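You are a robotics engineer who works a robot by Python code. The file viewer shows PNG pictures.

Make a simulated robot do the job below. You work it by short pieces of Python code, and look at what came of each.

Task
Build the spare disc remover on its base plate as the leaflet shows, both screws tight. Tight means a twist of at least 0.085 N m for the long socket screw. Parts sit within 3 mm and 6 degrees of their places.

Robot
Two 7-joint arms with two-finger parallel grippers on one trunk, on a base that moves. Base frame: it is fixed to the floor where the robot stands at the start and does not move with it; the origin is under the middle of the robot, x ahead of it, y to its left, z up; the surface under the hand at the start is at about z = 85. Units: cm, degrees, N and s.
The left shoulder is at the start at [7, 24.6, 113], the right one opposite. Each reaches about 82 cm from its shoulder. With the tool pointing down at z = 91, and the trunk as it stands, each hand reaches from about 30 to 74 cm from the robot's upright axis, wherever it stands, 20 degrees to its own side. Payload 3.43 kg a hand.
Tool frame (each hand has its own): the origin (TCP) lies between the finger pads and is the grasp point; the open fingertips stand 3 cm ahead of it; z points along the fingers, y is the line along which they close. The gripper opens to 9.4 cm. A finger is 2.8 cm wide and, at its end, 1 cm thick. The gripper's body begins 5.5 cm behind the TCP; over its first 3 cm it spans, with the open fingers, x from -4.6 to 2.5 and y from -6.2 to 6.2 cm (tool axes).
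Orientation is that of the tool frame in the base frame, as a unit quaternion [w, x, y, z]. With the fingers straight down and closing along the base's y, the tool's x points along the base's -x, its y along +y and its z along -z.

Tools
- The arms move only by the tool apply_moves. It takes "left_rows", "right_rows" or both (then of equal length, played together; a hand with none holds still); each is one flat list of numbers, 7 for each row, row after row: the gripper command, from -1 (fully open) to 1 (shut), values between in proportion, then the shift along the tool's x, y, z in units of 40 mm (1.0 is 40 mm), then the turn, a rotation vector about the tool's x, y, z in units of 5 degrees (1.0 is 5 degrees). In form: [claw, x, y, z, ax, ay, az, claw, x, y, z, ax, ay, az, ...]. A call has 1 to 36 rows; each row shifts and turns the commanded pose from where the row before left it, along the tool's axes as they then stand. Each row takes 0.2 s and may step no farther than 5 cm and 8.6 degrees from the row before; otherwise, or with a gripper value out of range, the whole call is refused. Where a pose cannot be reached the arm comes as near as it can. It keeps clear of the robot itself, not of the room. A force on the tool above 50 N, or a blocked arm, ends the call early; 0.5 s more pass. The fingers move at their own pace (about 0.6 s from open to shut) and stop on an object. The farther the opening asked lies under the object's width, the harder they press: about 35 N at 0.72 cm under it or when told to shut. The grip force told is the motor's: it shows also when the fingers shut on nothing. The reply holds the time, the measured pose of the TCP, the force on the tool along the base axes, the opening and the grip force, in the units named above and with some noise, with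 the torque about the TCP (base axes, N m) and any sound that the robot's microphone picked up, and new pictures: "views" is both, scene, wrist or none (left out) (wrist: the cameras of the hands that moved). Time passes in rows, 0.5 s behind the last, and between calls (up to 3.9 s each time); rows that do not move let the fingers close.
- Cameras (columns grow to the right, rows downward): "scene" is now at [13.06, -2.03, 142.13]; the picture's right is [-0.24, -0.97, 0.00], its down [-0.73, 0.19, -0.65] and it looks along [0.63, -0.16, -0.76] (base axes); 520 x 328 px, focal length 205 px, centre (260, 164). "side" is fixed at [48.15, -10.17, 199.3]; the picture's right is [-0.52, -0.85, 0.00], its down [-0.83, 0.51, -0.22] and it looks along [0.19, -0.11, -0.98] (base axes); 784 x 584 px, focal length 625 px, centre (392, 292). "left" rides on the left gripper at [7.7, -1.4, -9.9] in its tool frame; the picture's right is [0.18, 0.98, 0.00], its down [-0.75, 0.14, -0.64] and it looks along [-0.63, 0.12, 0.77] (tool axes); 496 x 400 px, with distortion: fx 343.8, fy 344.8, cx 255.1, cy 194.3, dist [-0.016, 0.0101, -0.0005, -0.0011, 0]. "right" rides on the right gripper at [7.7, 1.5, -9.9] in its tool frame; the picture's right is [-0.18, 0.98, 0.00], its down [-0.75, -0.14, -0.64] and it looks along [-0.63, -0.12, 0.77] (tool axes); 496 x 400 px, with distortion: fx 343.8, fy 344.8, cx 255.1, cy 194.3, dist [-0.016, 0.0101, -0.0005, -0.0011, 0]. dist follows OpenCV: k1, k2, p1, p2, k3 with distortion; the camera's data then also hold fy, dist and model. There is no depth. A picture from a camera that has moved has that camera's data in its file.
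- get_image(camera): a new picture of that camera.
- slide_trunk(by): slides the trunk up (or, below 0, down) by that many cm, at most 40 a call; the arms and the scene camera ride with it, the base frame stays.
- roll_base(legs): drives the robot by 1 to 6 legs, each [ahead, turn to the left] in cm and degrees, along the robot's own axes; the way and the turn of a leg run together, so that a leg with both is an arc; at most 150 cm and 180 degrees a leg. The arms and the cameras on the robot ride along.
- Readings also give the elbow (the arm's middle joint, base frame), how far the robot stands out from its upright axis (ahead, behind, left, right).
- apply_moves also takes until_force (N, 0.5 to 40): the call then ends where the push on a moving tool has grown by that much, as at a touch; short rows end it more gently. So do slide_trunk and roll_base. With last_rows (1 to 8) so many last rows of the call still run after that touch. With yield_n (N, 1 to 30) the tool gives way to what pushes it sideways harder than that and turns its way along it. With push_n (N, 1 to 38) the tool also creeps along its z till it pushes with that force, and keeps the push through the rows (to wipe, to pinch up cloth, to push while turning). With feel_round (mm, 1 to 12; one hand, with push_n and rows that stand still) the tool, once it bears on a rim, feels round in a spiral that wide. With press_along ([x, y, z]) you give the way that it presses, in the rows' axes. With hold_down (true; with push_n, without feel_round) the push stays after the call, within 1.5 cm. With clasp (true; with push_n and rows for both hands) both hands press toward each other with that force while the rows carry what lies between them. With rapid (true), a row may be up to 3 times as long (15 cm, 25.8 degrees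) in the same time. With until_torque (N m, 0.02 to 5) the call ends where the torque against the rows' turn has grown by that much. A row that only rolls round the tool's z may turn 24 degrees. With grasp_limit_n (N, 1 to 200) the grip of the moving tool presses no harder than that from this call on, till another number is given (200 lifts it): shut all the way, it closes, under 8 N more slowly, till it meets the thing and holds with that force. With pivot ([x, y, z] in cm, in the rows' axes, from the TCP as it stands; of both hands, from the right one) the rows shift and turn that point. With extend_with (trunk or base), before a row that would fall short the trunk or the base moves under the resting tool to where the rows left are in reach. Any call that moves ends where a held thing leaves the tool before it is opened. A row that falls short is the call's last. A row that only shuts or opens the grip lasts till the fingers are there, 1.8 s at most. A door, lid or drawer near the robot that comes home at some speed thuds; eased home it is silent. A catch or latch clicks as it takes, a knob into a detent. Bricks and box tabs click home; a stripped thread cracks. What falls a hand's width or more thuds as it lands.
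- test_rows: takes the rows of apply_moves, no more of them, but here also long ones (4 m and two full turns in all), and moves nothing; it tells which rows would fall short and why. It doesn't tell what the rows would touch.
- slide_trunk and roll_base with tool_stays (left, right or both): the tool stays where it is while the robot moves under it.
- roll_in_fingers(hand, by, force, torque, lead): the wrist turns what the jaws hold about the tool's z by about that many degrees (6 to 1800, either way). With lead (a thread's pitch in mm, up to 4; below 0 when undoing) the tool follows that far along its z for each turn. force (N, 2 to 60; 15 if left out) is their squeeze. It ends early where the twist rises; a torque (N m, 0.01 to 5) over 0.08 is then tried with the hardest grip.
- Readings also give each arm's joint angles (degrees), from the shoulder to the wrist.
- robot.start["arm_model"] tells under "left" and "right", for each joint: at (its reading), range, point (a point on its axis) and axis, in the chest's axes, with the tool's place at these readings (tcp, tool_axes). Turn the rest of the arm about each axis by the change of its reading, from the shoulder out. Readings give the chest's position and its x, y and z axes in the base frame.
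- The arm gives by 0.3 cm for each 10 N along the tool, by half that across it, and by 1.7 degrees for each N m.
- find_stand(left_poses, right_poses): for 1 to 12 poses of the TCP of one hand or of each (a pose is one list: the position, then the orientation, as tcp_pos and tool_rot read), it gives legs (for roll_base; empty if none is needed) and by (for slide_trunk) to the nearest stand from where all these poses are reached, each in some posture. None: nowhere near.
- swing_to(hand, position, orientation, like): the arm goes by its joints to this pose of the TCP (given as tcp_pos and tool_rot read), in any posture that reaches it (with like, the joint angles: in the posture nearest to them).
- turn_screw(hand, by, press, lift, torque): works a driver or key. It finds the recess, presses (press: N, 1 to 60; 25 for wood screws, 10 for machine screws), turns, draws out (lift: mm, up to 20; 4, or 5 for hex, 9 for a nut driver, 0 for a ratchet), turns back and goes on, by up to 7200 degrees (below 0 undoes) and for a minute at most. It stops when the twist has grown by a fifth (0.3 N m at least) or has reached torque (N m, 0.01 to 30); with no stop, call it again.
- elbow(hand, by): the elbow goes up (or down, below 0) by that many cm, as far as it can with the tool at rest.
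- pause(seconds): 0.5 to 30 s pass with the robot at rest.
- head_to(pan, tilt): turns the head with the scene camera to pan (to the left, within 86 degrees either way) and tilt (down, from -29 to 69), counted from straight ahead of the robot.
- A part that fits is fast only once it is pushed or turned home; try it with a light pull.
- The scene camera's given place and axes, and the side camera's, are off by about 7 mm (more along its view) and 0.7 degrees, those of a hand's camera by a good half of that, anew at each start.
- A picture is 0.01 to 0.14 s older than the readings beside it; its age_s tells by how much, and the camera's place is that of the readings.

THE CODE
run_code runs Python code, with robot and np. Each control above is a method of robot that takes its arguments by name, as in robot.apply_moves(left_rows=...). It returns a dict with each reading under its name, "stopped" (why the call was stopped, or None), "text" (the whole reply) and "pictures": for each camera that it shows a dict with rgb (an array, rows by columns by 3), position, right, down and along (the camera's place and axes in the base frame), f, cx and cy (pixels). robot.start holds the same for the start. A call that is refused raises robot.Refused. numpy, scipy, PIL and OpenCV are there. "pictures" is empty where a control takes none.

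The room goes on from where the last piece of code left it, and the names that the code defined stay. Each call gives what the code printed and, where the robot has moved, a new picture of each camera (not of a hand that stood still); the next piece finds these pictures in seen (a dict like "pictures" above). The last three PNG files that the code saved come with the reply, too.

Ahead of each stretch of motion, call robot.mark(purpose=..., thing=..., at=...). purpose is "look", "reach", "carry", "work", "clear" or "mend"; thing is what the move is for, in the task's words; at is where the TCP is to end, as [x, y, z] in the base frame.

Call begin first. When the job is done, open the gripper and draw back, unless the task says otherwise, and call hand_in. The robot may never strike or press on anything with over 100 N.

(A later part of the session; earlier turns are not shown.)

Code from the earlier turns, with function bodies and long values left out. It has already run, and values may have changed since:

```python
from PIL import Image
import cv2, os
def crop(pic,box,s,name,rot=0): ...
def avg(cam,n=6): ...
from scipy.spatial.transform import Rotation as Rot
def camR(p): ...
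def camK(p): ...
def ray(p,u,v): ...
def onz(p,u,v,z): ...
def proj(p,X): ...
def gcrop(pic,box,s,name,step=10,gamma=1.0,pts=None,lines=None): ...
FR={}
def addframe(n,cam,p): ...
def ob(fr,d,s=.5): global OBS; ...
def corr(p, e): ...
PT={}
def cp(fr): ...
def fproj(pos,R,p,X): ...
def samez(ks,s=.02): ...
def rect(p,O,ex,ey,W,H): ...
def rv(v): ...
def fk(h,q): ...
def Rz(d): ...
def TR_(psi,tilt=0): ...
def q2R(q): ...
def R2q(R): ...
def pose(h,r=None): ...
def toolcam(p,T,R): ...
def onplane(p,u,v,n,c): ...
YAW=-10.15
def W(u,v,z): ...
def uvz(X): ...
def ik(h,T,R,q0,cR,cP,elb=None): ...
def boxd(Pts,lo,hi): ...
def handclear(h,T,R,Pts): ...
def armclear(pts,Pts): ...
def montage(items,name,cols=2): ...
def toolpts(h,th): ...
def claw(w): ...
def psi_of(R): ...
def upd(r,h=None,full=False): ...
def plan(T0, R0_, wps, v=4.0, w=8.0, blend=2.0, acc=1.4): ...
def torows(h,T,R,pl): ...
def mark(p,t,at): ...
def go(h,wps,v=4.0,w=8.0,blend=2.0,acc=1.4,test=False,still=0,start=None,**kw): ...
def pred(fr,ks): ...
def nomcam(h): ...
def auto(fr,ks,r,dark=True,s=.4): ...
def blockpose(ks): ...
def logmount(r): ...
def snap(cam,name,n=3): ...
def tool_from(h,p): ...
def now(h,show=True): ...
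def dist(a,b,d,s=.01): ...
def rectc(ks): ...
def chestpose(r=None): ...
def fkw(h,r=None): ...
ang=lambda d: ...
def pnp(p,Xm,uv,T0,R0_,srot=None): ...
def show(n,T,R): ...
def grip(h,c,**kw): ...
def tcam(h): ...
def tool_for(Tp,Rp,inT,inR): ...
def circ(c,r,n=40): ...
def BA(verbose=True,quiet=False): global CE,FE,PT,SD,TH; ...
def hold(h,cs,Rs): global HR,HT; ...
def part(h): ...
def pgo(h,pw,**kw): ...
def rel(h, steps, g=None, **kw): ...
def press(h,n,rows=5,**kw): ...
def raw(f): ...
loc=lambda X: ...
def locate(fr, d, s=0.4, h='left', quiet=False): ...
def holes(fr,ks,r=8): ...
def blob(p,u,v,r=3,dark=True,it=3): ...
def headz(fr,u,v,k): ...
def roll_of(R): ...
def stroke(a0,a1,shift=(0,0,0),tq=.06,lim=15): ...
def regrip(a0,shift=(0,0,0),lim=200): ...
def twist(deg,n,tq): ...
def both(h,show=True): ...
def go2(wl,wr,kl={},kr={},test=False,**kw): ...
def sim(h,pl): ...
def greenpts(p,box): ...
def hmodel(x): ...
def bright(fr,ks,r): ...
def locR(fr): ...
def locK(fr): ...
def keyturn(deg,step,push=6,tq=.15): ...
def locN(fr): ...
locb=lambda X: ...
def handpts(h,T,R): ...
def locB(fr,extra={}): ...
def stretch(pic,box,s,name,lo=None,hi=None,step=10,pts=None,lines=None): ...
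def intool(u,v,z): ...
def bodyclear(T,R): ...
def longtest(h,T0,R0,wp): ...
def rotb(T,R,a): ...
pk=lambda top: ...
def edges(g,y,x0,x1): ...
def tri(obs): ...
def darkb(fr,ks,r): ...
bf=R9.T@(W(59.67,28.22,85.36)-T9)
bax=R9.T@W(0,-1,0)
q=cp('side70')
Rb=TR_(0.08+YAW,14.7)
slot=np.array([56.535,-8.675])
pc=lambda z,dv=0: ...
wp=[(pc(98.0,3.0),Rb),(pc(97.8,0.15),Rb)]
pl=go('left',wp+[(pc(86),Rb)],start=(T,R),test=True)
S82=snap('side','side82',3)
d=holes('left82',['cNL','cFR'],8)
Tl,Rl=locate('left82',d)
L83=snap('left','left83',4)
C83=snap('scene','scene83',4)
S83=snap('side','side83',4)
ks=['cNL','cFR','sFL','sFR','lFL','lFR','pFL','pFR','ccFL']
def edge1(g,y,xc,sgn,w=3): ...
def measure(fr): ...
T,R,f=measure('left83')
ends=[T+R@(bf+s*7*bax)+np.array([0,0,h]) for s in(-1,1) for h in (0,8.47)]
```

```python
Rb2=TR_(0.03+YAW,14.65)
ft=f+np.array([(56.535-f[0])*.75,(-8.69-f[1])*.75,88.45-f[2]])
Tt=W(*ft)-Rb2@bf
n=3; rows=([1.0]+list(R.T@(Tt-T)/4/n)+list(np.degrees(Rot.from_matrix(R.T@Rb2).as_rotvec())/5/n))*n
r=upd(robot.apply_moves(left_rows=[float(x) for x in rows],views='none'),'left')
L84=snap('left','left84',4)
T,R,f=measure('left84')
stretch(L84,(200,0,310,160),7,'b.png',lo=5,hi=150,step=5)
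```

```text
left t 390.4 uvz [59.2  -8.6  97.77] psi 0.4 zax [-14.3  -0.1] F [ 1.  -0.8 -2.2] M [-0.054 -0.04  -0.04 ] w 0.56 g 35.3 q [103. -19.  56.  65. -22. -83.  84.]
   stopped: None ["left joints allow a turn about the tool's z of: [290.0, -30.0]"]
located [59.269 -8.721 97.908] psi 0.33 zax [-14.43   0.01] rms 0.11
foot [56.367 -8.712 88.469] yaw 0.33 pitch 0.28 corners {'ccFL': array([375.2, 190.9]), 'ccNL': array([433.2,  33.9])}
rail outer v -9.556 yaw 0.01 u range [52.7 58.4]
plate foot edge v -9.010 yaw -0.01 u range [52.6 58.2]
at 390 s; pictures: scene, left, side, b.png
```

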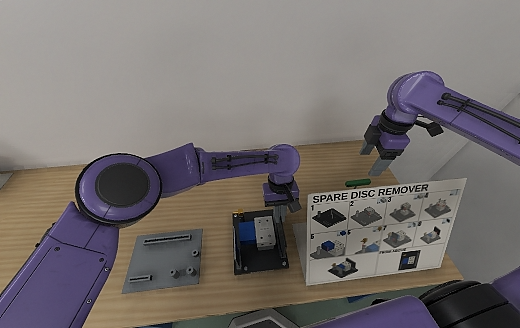

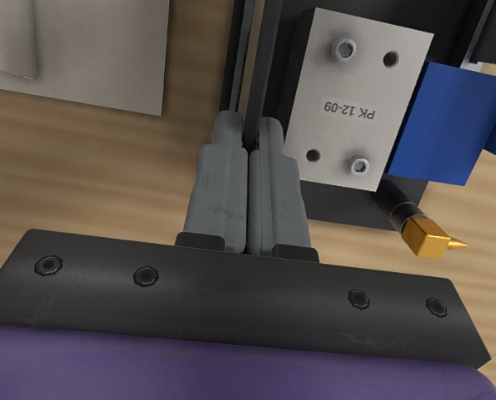

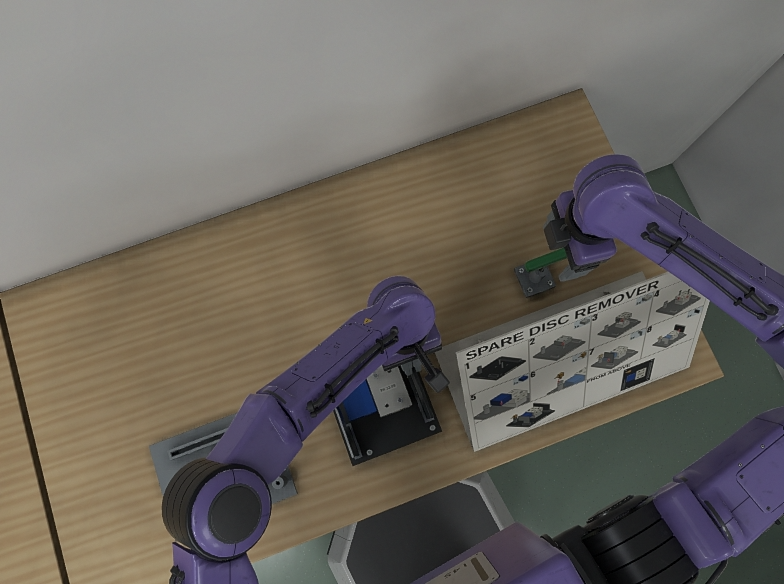

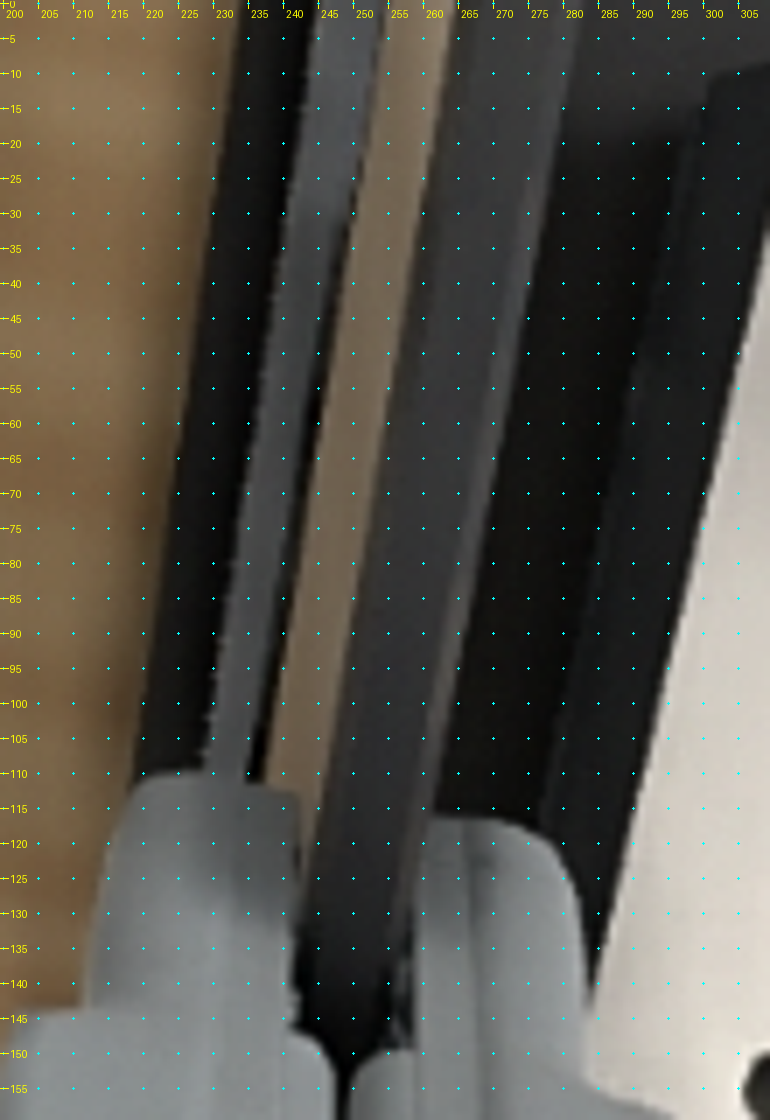

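```python
r=rel('left',[(0.18,0.0,-0.2,2),(0,0,-2.2,16)],until_force=7,views='none')
L85=snap('left','left85',4)
T,R,f=measure('left85')
stretch(L85,(200,0,310,160),7,'b.png',lo=5,hi=150,step=5)
```

```text
left t 394.3 uvz [59.52 -8.74 95.57] psi 0.0 zax [-14.8   0.3] F [-0.  -0.5 -1.2] M [ 0.002 -0.071 -0.04 ] w 0.56 g 34.9 q [ 98. -20.  57.  62. -26. -84.  84.]
   stopped: None ["left joints allow a turn about the tool's z of: [280.0, -40.0]"]
located [59.52  -8.744 95.647] psi 0.28 zax [-14.76   0.08] rms 0.19
foot [56.561 -8.723 86.226] yaw 0.28 pitch -0.07 corners {'ccFL': array([394. , 206.3]), 'ccNL': array([465. ,  28.2])}
rail outer v -9.574 yaw 0.05 u range [53.  58.2]
plate foot edge v -8.983 yaw -0.02 u range [52.8 58.4]
at 394 s; pictures: scene, left, side, b.png
```

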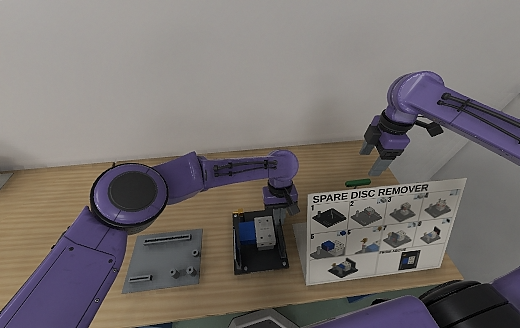

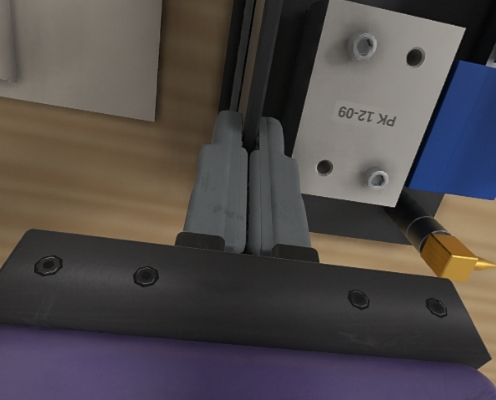

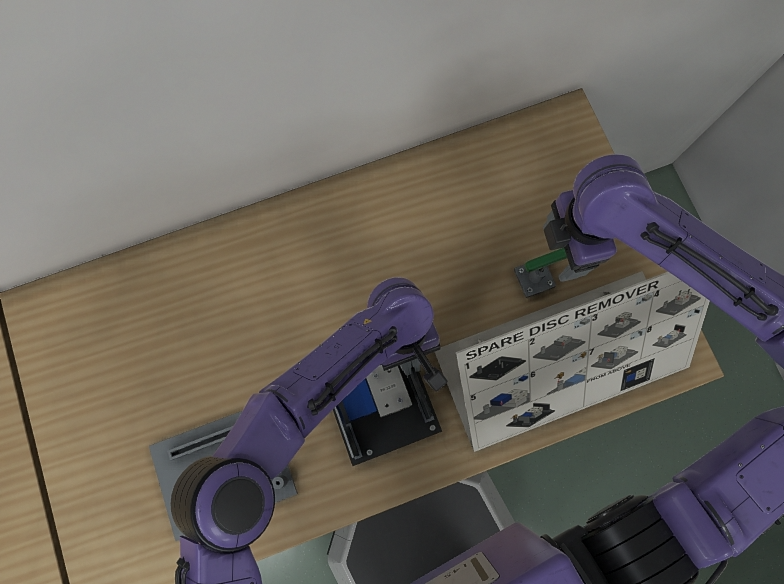

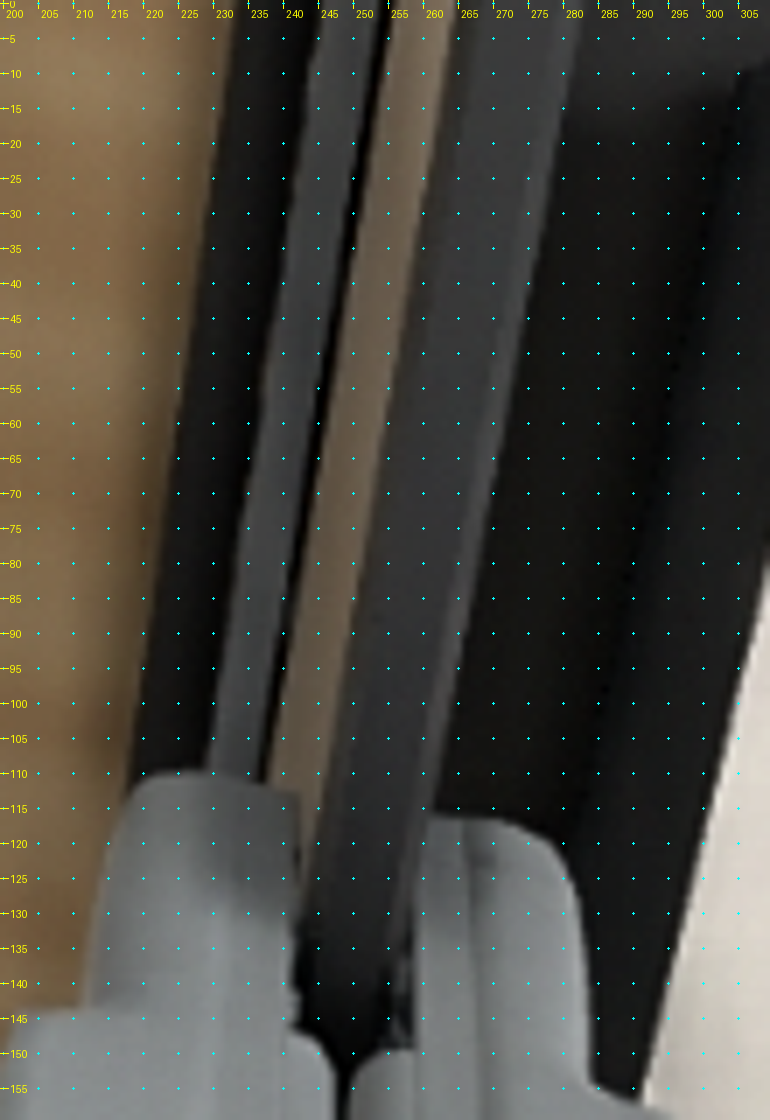

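```python
mark('work','black plate',W(59.5,-8.72,95.6))
r=press('left',20,rows=7,views='none')
L86=snap('left','left86',4)
T,R,f=measure('left86')
```

```text
left t 395.9 uvz [59.52 -8.72 95.57] psi 0.2 zax [-14.7  -0.1] F [-1.3  0.7 17.3] M [ 0.114  0.102 -0.05 ] w 0.56 g 35.3 q [ 97. -20.  57.  61. -26. -84.  84.]
   stopped: None ["left joints allow a turn about the tool's z of: [280.0, -40.0]"]
located [59.511 -8.729 95.648] psi 0.21 zax [-14.81  -0.04] rms 0.12
foot [56.544 -8.728 86.23 ] yaw 0.21 pitch -0.12 corners {'ccFL': array([394. , 206.4]), 'ccNL': array([464.8,  28.2])}
rail outer v -9.573 yaw -0.09 u range [53.  58.2]
plate foot edge v -8.985 yaw -0.11 u range [52.8 58.4]
at 396 s; pictures: scene, side
```

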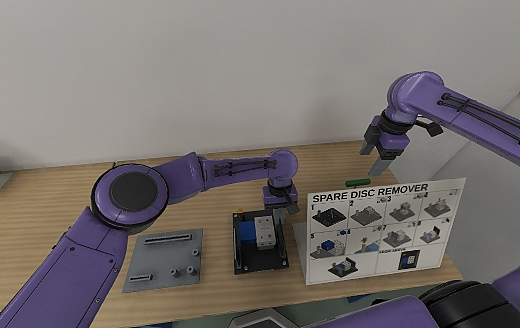

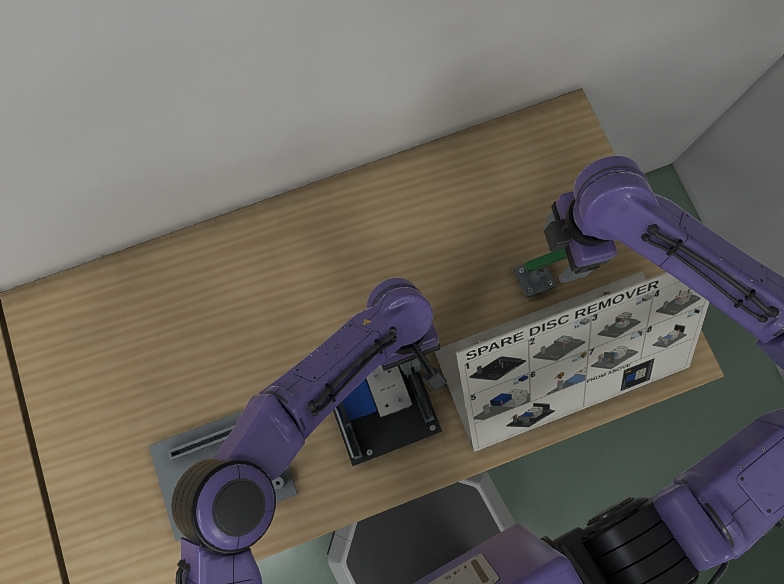

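```python
mark('clear','black plate',W(60,-8.7,101))
r=rel('left',[(0,0,0.55,2)])
r=grip('left',claw(1.45))
r=rel('left',[(0.1,0,0.7,1),(0.5,0,4.3,3)],views='wrist')
L87=snap('left','left87',4)
d=holes('left87',['cNL','cFR'],10); T,R=locate('left87',d); p=cp('left87')
top=[W(u,-8.71+s,94.72) for u in(54,58,63.535) for s in(-.3,.3)]
stretch(L87,(190,0,320,250),4.5,'b.png',lo=5,hi=150,step=10,pts=proj(p,np.array(top)))
```

```text
left t 396.8 uvz [59.52 -8.69 95.57] psi 0.2 zax [-14.8  -0.1] F [-0.7  0.2  5.2] M [-0.041  0.003 -0.05 ] w 0.56 g 35.3 q [ 98. -19.  57.  62. -26. -84.  84.]
   stopped: None ["left joints allow a turn about the tool's z of: [280.0, -40.0]"]
left t 397.7 uvz [59.56 -8.73 95.59] psi 0.2 zax [-14.7   0. ] F [ 1.2 -0.2 -0.1] M [ 0.    0.   -0.03] w 1.43 g 0.1 q [ 98. -20.  57.  61. -26. -84.  84.]
   stopped: None ["left joints allow a turn about the tool's z of: [280.0, -40.0]"]
left t 399.1 uvz [ 60.21  -8.63 100.41] psi 0.2 zax [-14.7   0. ] F [-0.4  0.1 -0.1] M [ 0.013 -0.018  0.02 ] w 1.43 g 0.1 q [104. -18.  60.  63. -21. -88.  85.]
   stopped: None ["left joints allow a turn about the tool's z of: [290.0, -50.0]"]
located [ 60.147  -8.673 100.308] psi 0.25 zax [-14.8   -0.03] rms 0.15
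at 399 s; pictures: scene, left, side, b.png
```

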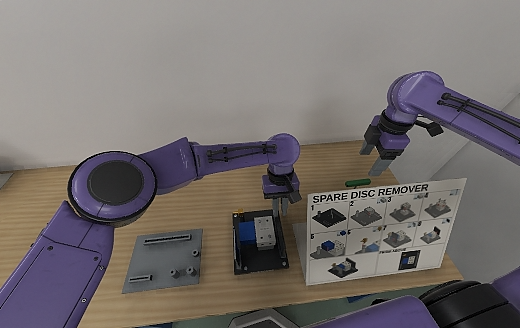

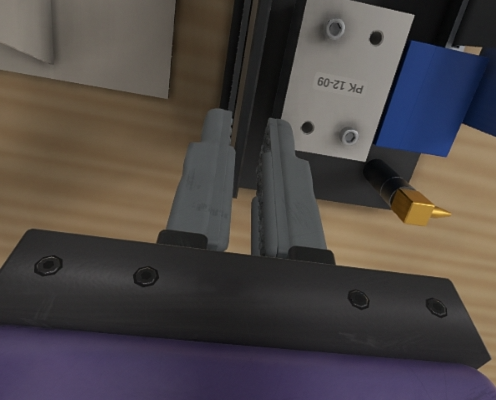

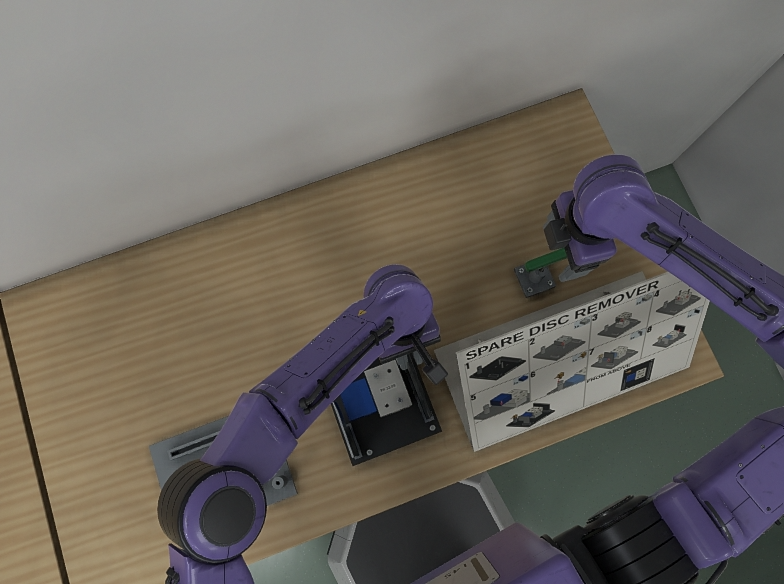

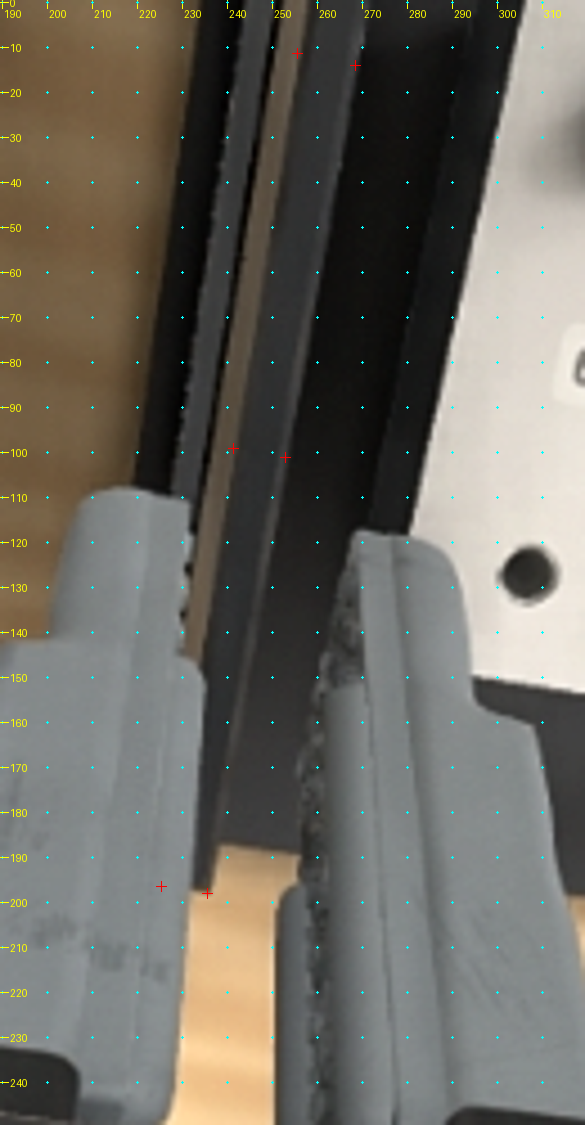

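```python
T,R=both('left')
Re=TR_(-25+YAW,0); Te=W(52,17,112)
wp=[(W(60.2,-5.5,104),R,claw(2.5)),(Te,Re,-1)]
pl=go('left',wp,start=(T,R),test=True); sim('left',pl)
print(np.round([bodyclear(a,b) for a,b,_ in pl][:6],1))
mark('clear','spare disc remover',Te)
r=go('left',wp,start=(T,R))
L88=snap('left','left88',4); S88=snap('side','side88',6); C88=snap('scene','scene88',6)
gcrop(L88,(0,0,496,300),2.4,'a.png',step=500,gamma=.8)
gcrop(S88,(300,310,460,475),6.5,'b.png',step=500,gamma=.7)
gcrop(C88,(222,195,302,285),10,'c.png',step=500,gamma=.7)
```

```text
pose left [ 60.2   -8.66 100.35] psi 0.23 zax [-14.75  -0.01]
10 rows; leaflet clearance 2.4 every row is in reach
[(131, 4.7), (135, 8.6), (138, 14.7), (139, 22.1), (139, 28.2)] [129.  42.  63. 129. -42. -88.  70.]
[[ 4.   3.4  2.4]
 [ 3.7  5.3  4. ]
 [ 4.8  8.3  7.5]
 [ 8.1 11.6 11.2]
 [11.4 14.8 15.2]
 [14.4 17.8 19.5]]
left t 401.5 uvz [ 51.79  17.07 112.  ] psi -24.9 zax [ 0.1 -0.1] F [0.5 1.1 0.6] M [ 0.012 -0.008 -0.05 ] w 9.37 g 0.1 q [131.  42.  61. 130. -41. -86.  68.]
   stopped: None ["left joints allow a turn about the tool's z of: [290.0, -160.0]"]
at 401 s; pictures: scene, left, side, a.png, b.png, c.png
```

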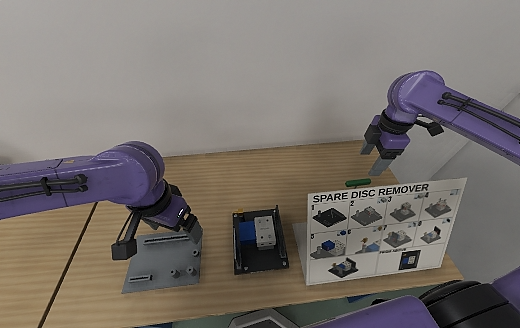

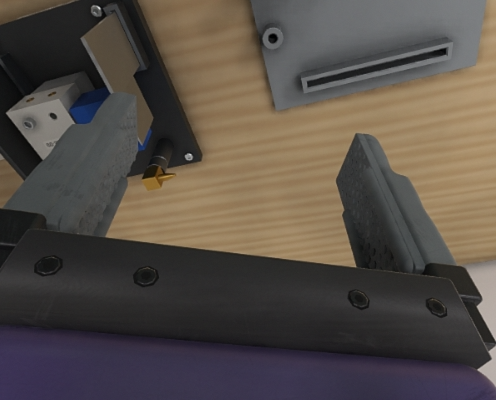

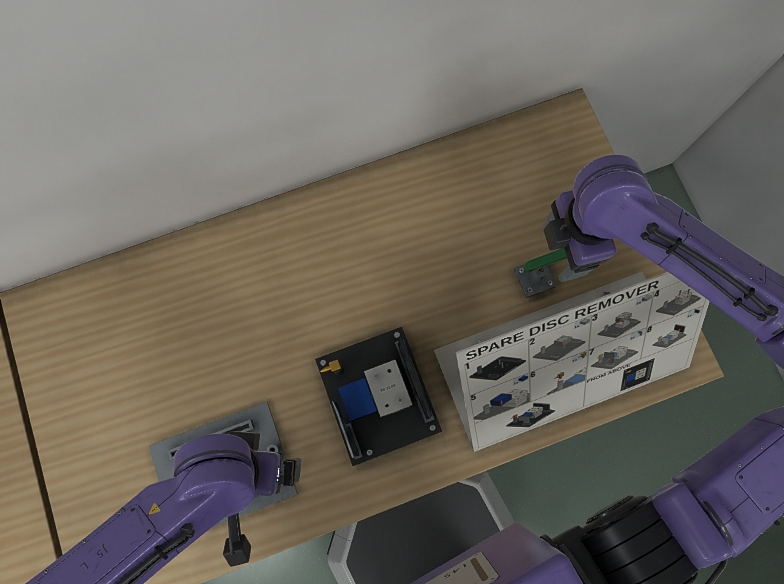

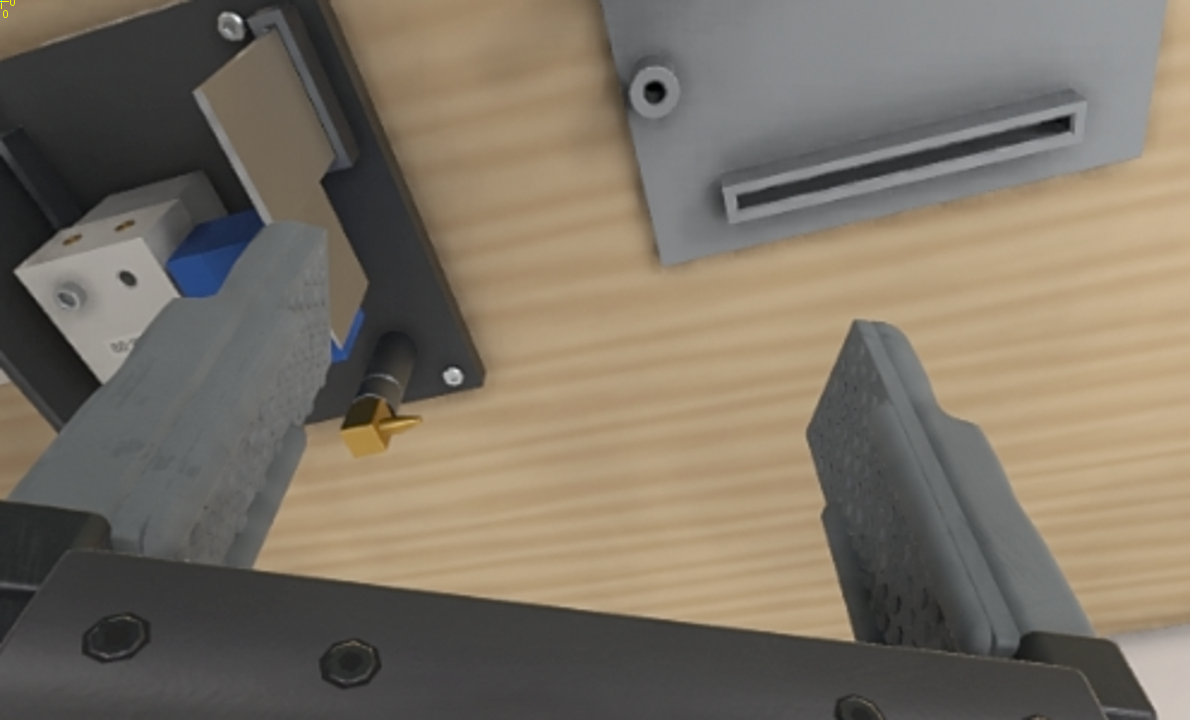

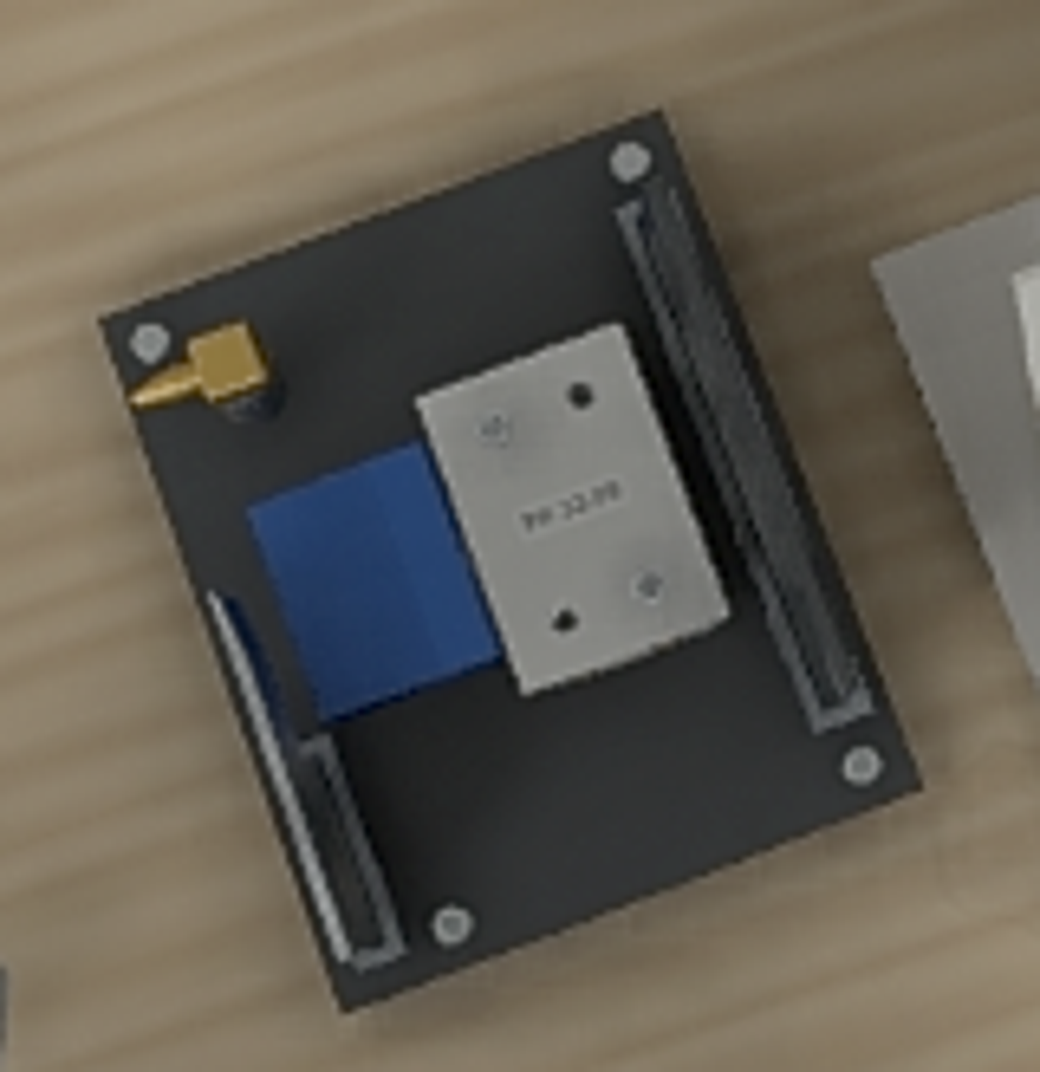

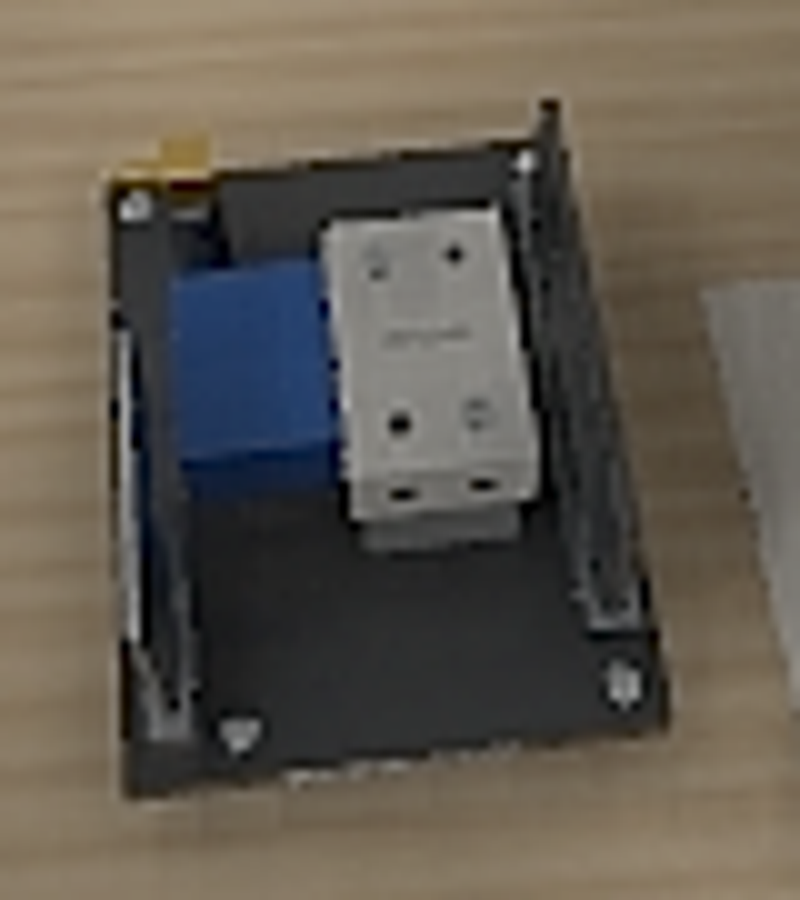

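```python
d={'sFL':np.array(blob(FR['left88'][1],188.5,156.5,6,False,6)),'sNL':np.array(blob(FR['left88'][1],95.5,10.5,7,False,6))}; d.update(holes('left88',['cNL'],6))
T,R=locate('left88',d); p=cp('left88')
X,res=tri([(p,(82,37.7)),(cp('left76'),(261,68.9))]); print('grey near top corner',np.round(uvz(X),2),res)
gy=lambda u,z,lean: W(u,5.025+lean*(z-87.1)/8.9+.15,z)
gcrop(L88,(60,0,200,200),5.5,'a.png',step=500,gamma=.8,pts=proj(p,np.array([gy(48.08,95.98,.28),gy(57.5,95.98,.28),gy(48.08,87.95,.28)])))
S0=FR['side0'][1]['rgb'].astype(np.uint8); S1=S88['rgb'].astype(np.uint8)
Image.fromarray(np.vstack([S0[230:560,130:740],S1[230:560,130:740]])).resize((1098,1188),Image.BICUBIC).save('b.png')
# leaflet's top view, rectified, beside the real one
src=np.float32([[100+18/3,99/3],[100+165/3,80/3],[100+158/3,231/3],[100+1/3,248/3]])-.33
dst=np.float32([[505,600],[0,600],[0,0],[505,0]])
A=cv2.warpPerspective(FR['right1'][1]['rgb'].astype(np.uint8),cv2.getPerspectiveTransform(src,dst),(505,600),flags=cv2.INTER_CUBIC)
q=cp('side88'); src=np.float32(proj(q,np.array([[*PT[k][:2],93.3] for k in['pNR','pNL','pFL','pFR']])))
B=cv2.warpPerspective(S1,cv2.getPerspectiveTransform(src,dst),(505,600),flags=cv2.INTER_CUBIC)
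Image.fromarray(((np.hstack([A,B])/255.)**.6*255).astype(np.uint8)).save('c.png')
```

```text
located [ 51.859  16.863 112.01 ] psi -24.96 zax [ 0.25 -0.18] rms 0.59
grey near top corner [48.12  5.3  95.93] [array([-0.1, -0.8]), array([-0.5,  1.1])]
at 401 s; pictures: a.png, b.png, c.png
```

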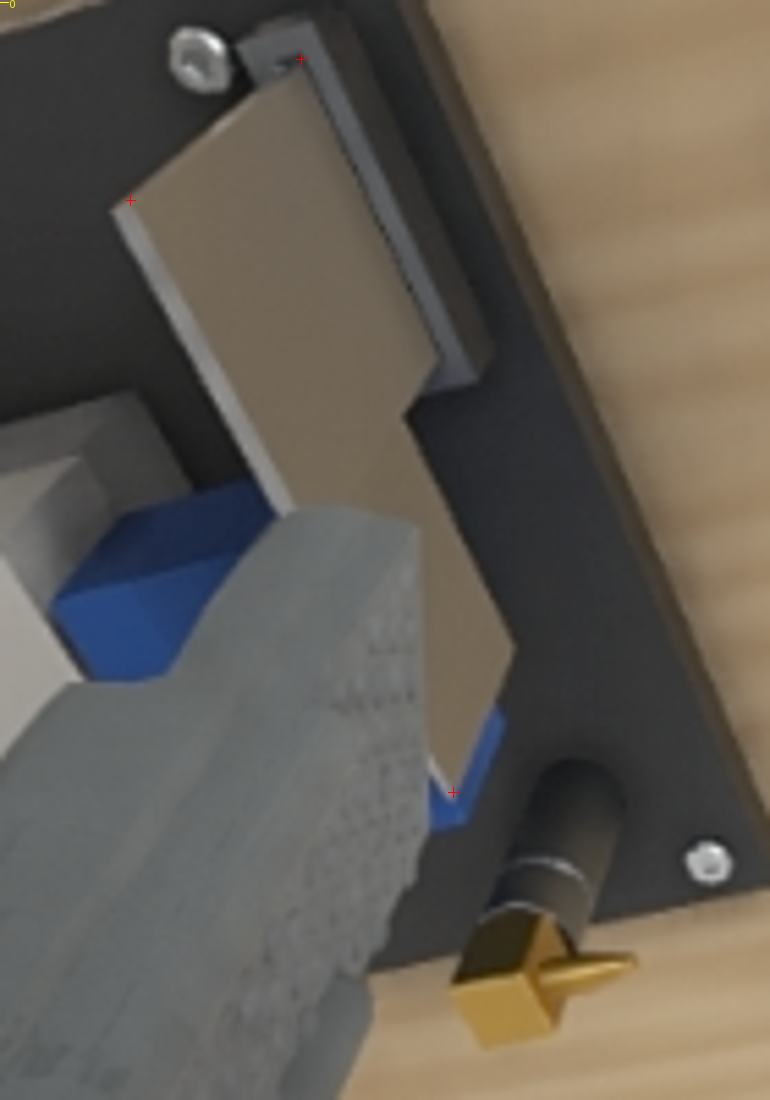

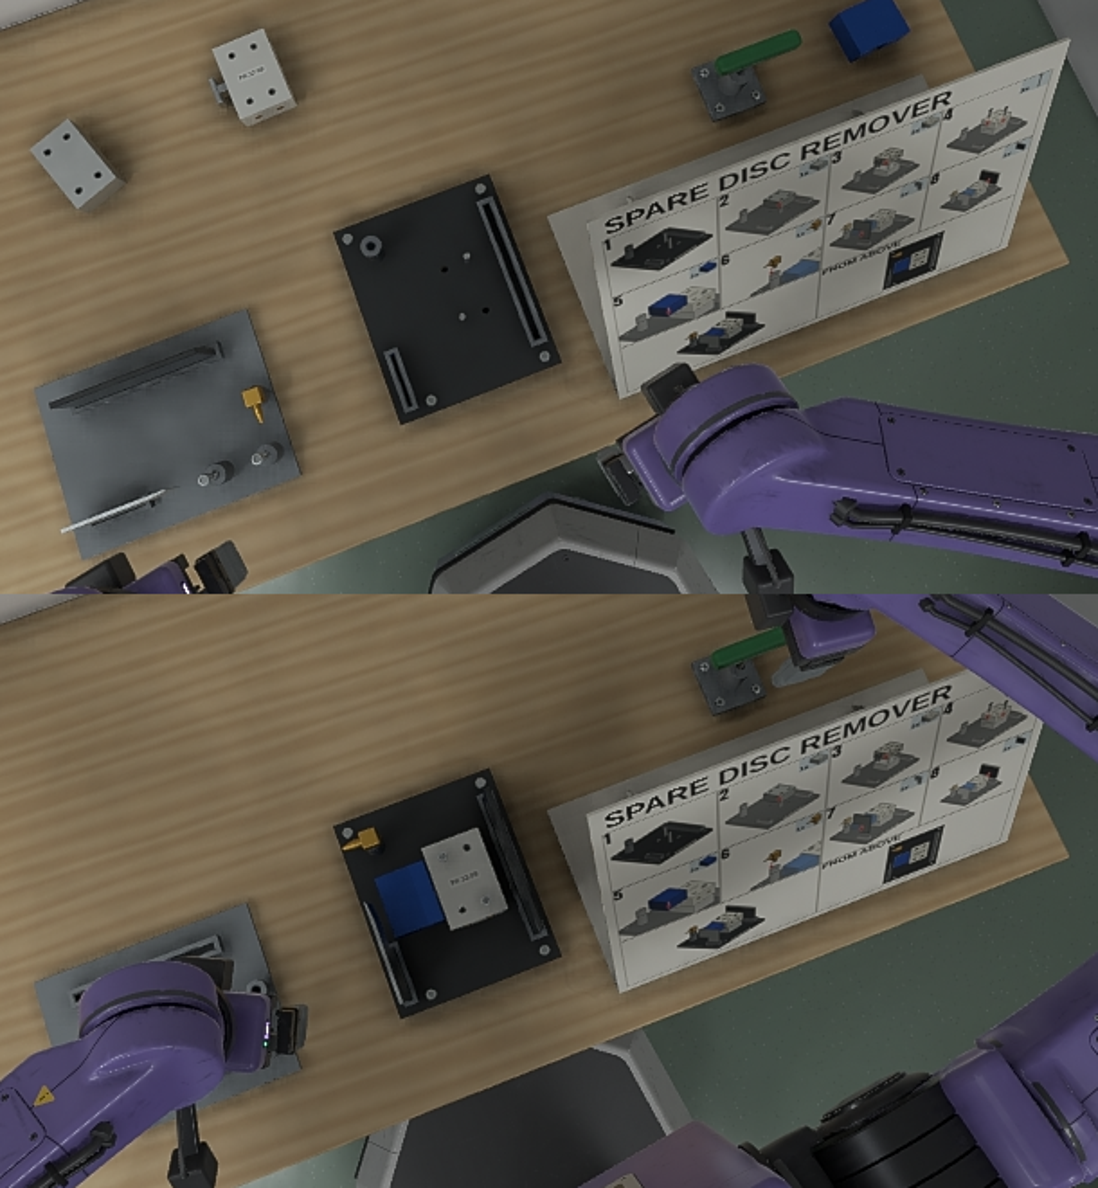

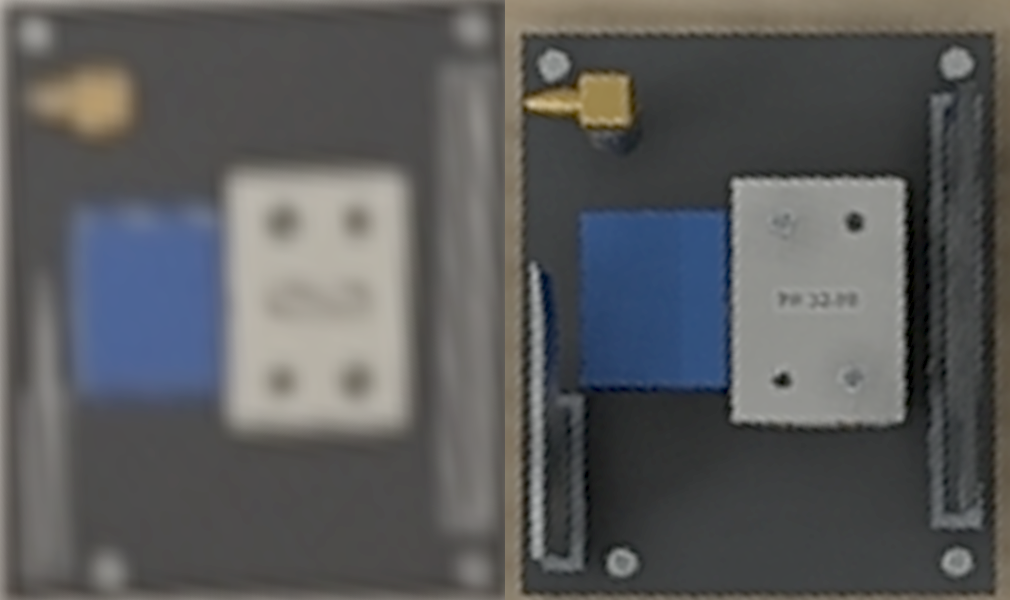

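Request:
hand_in()

```text
Handed in.
```

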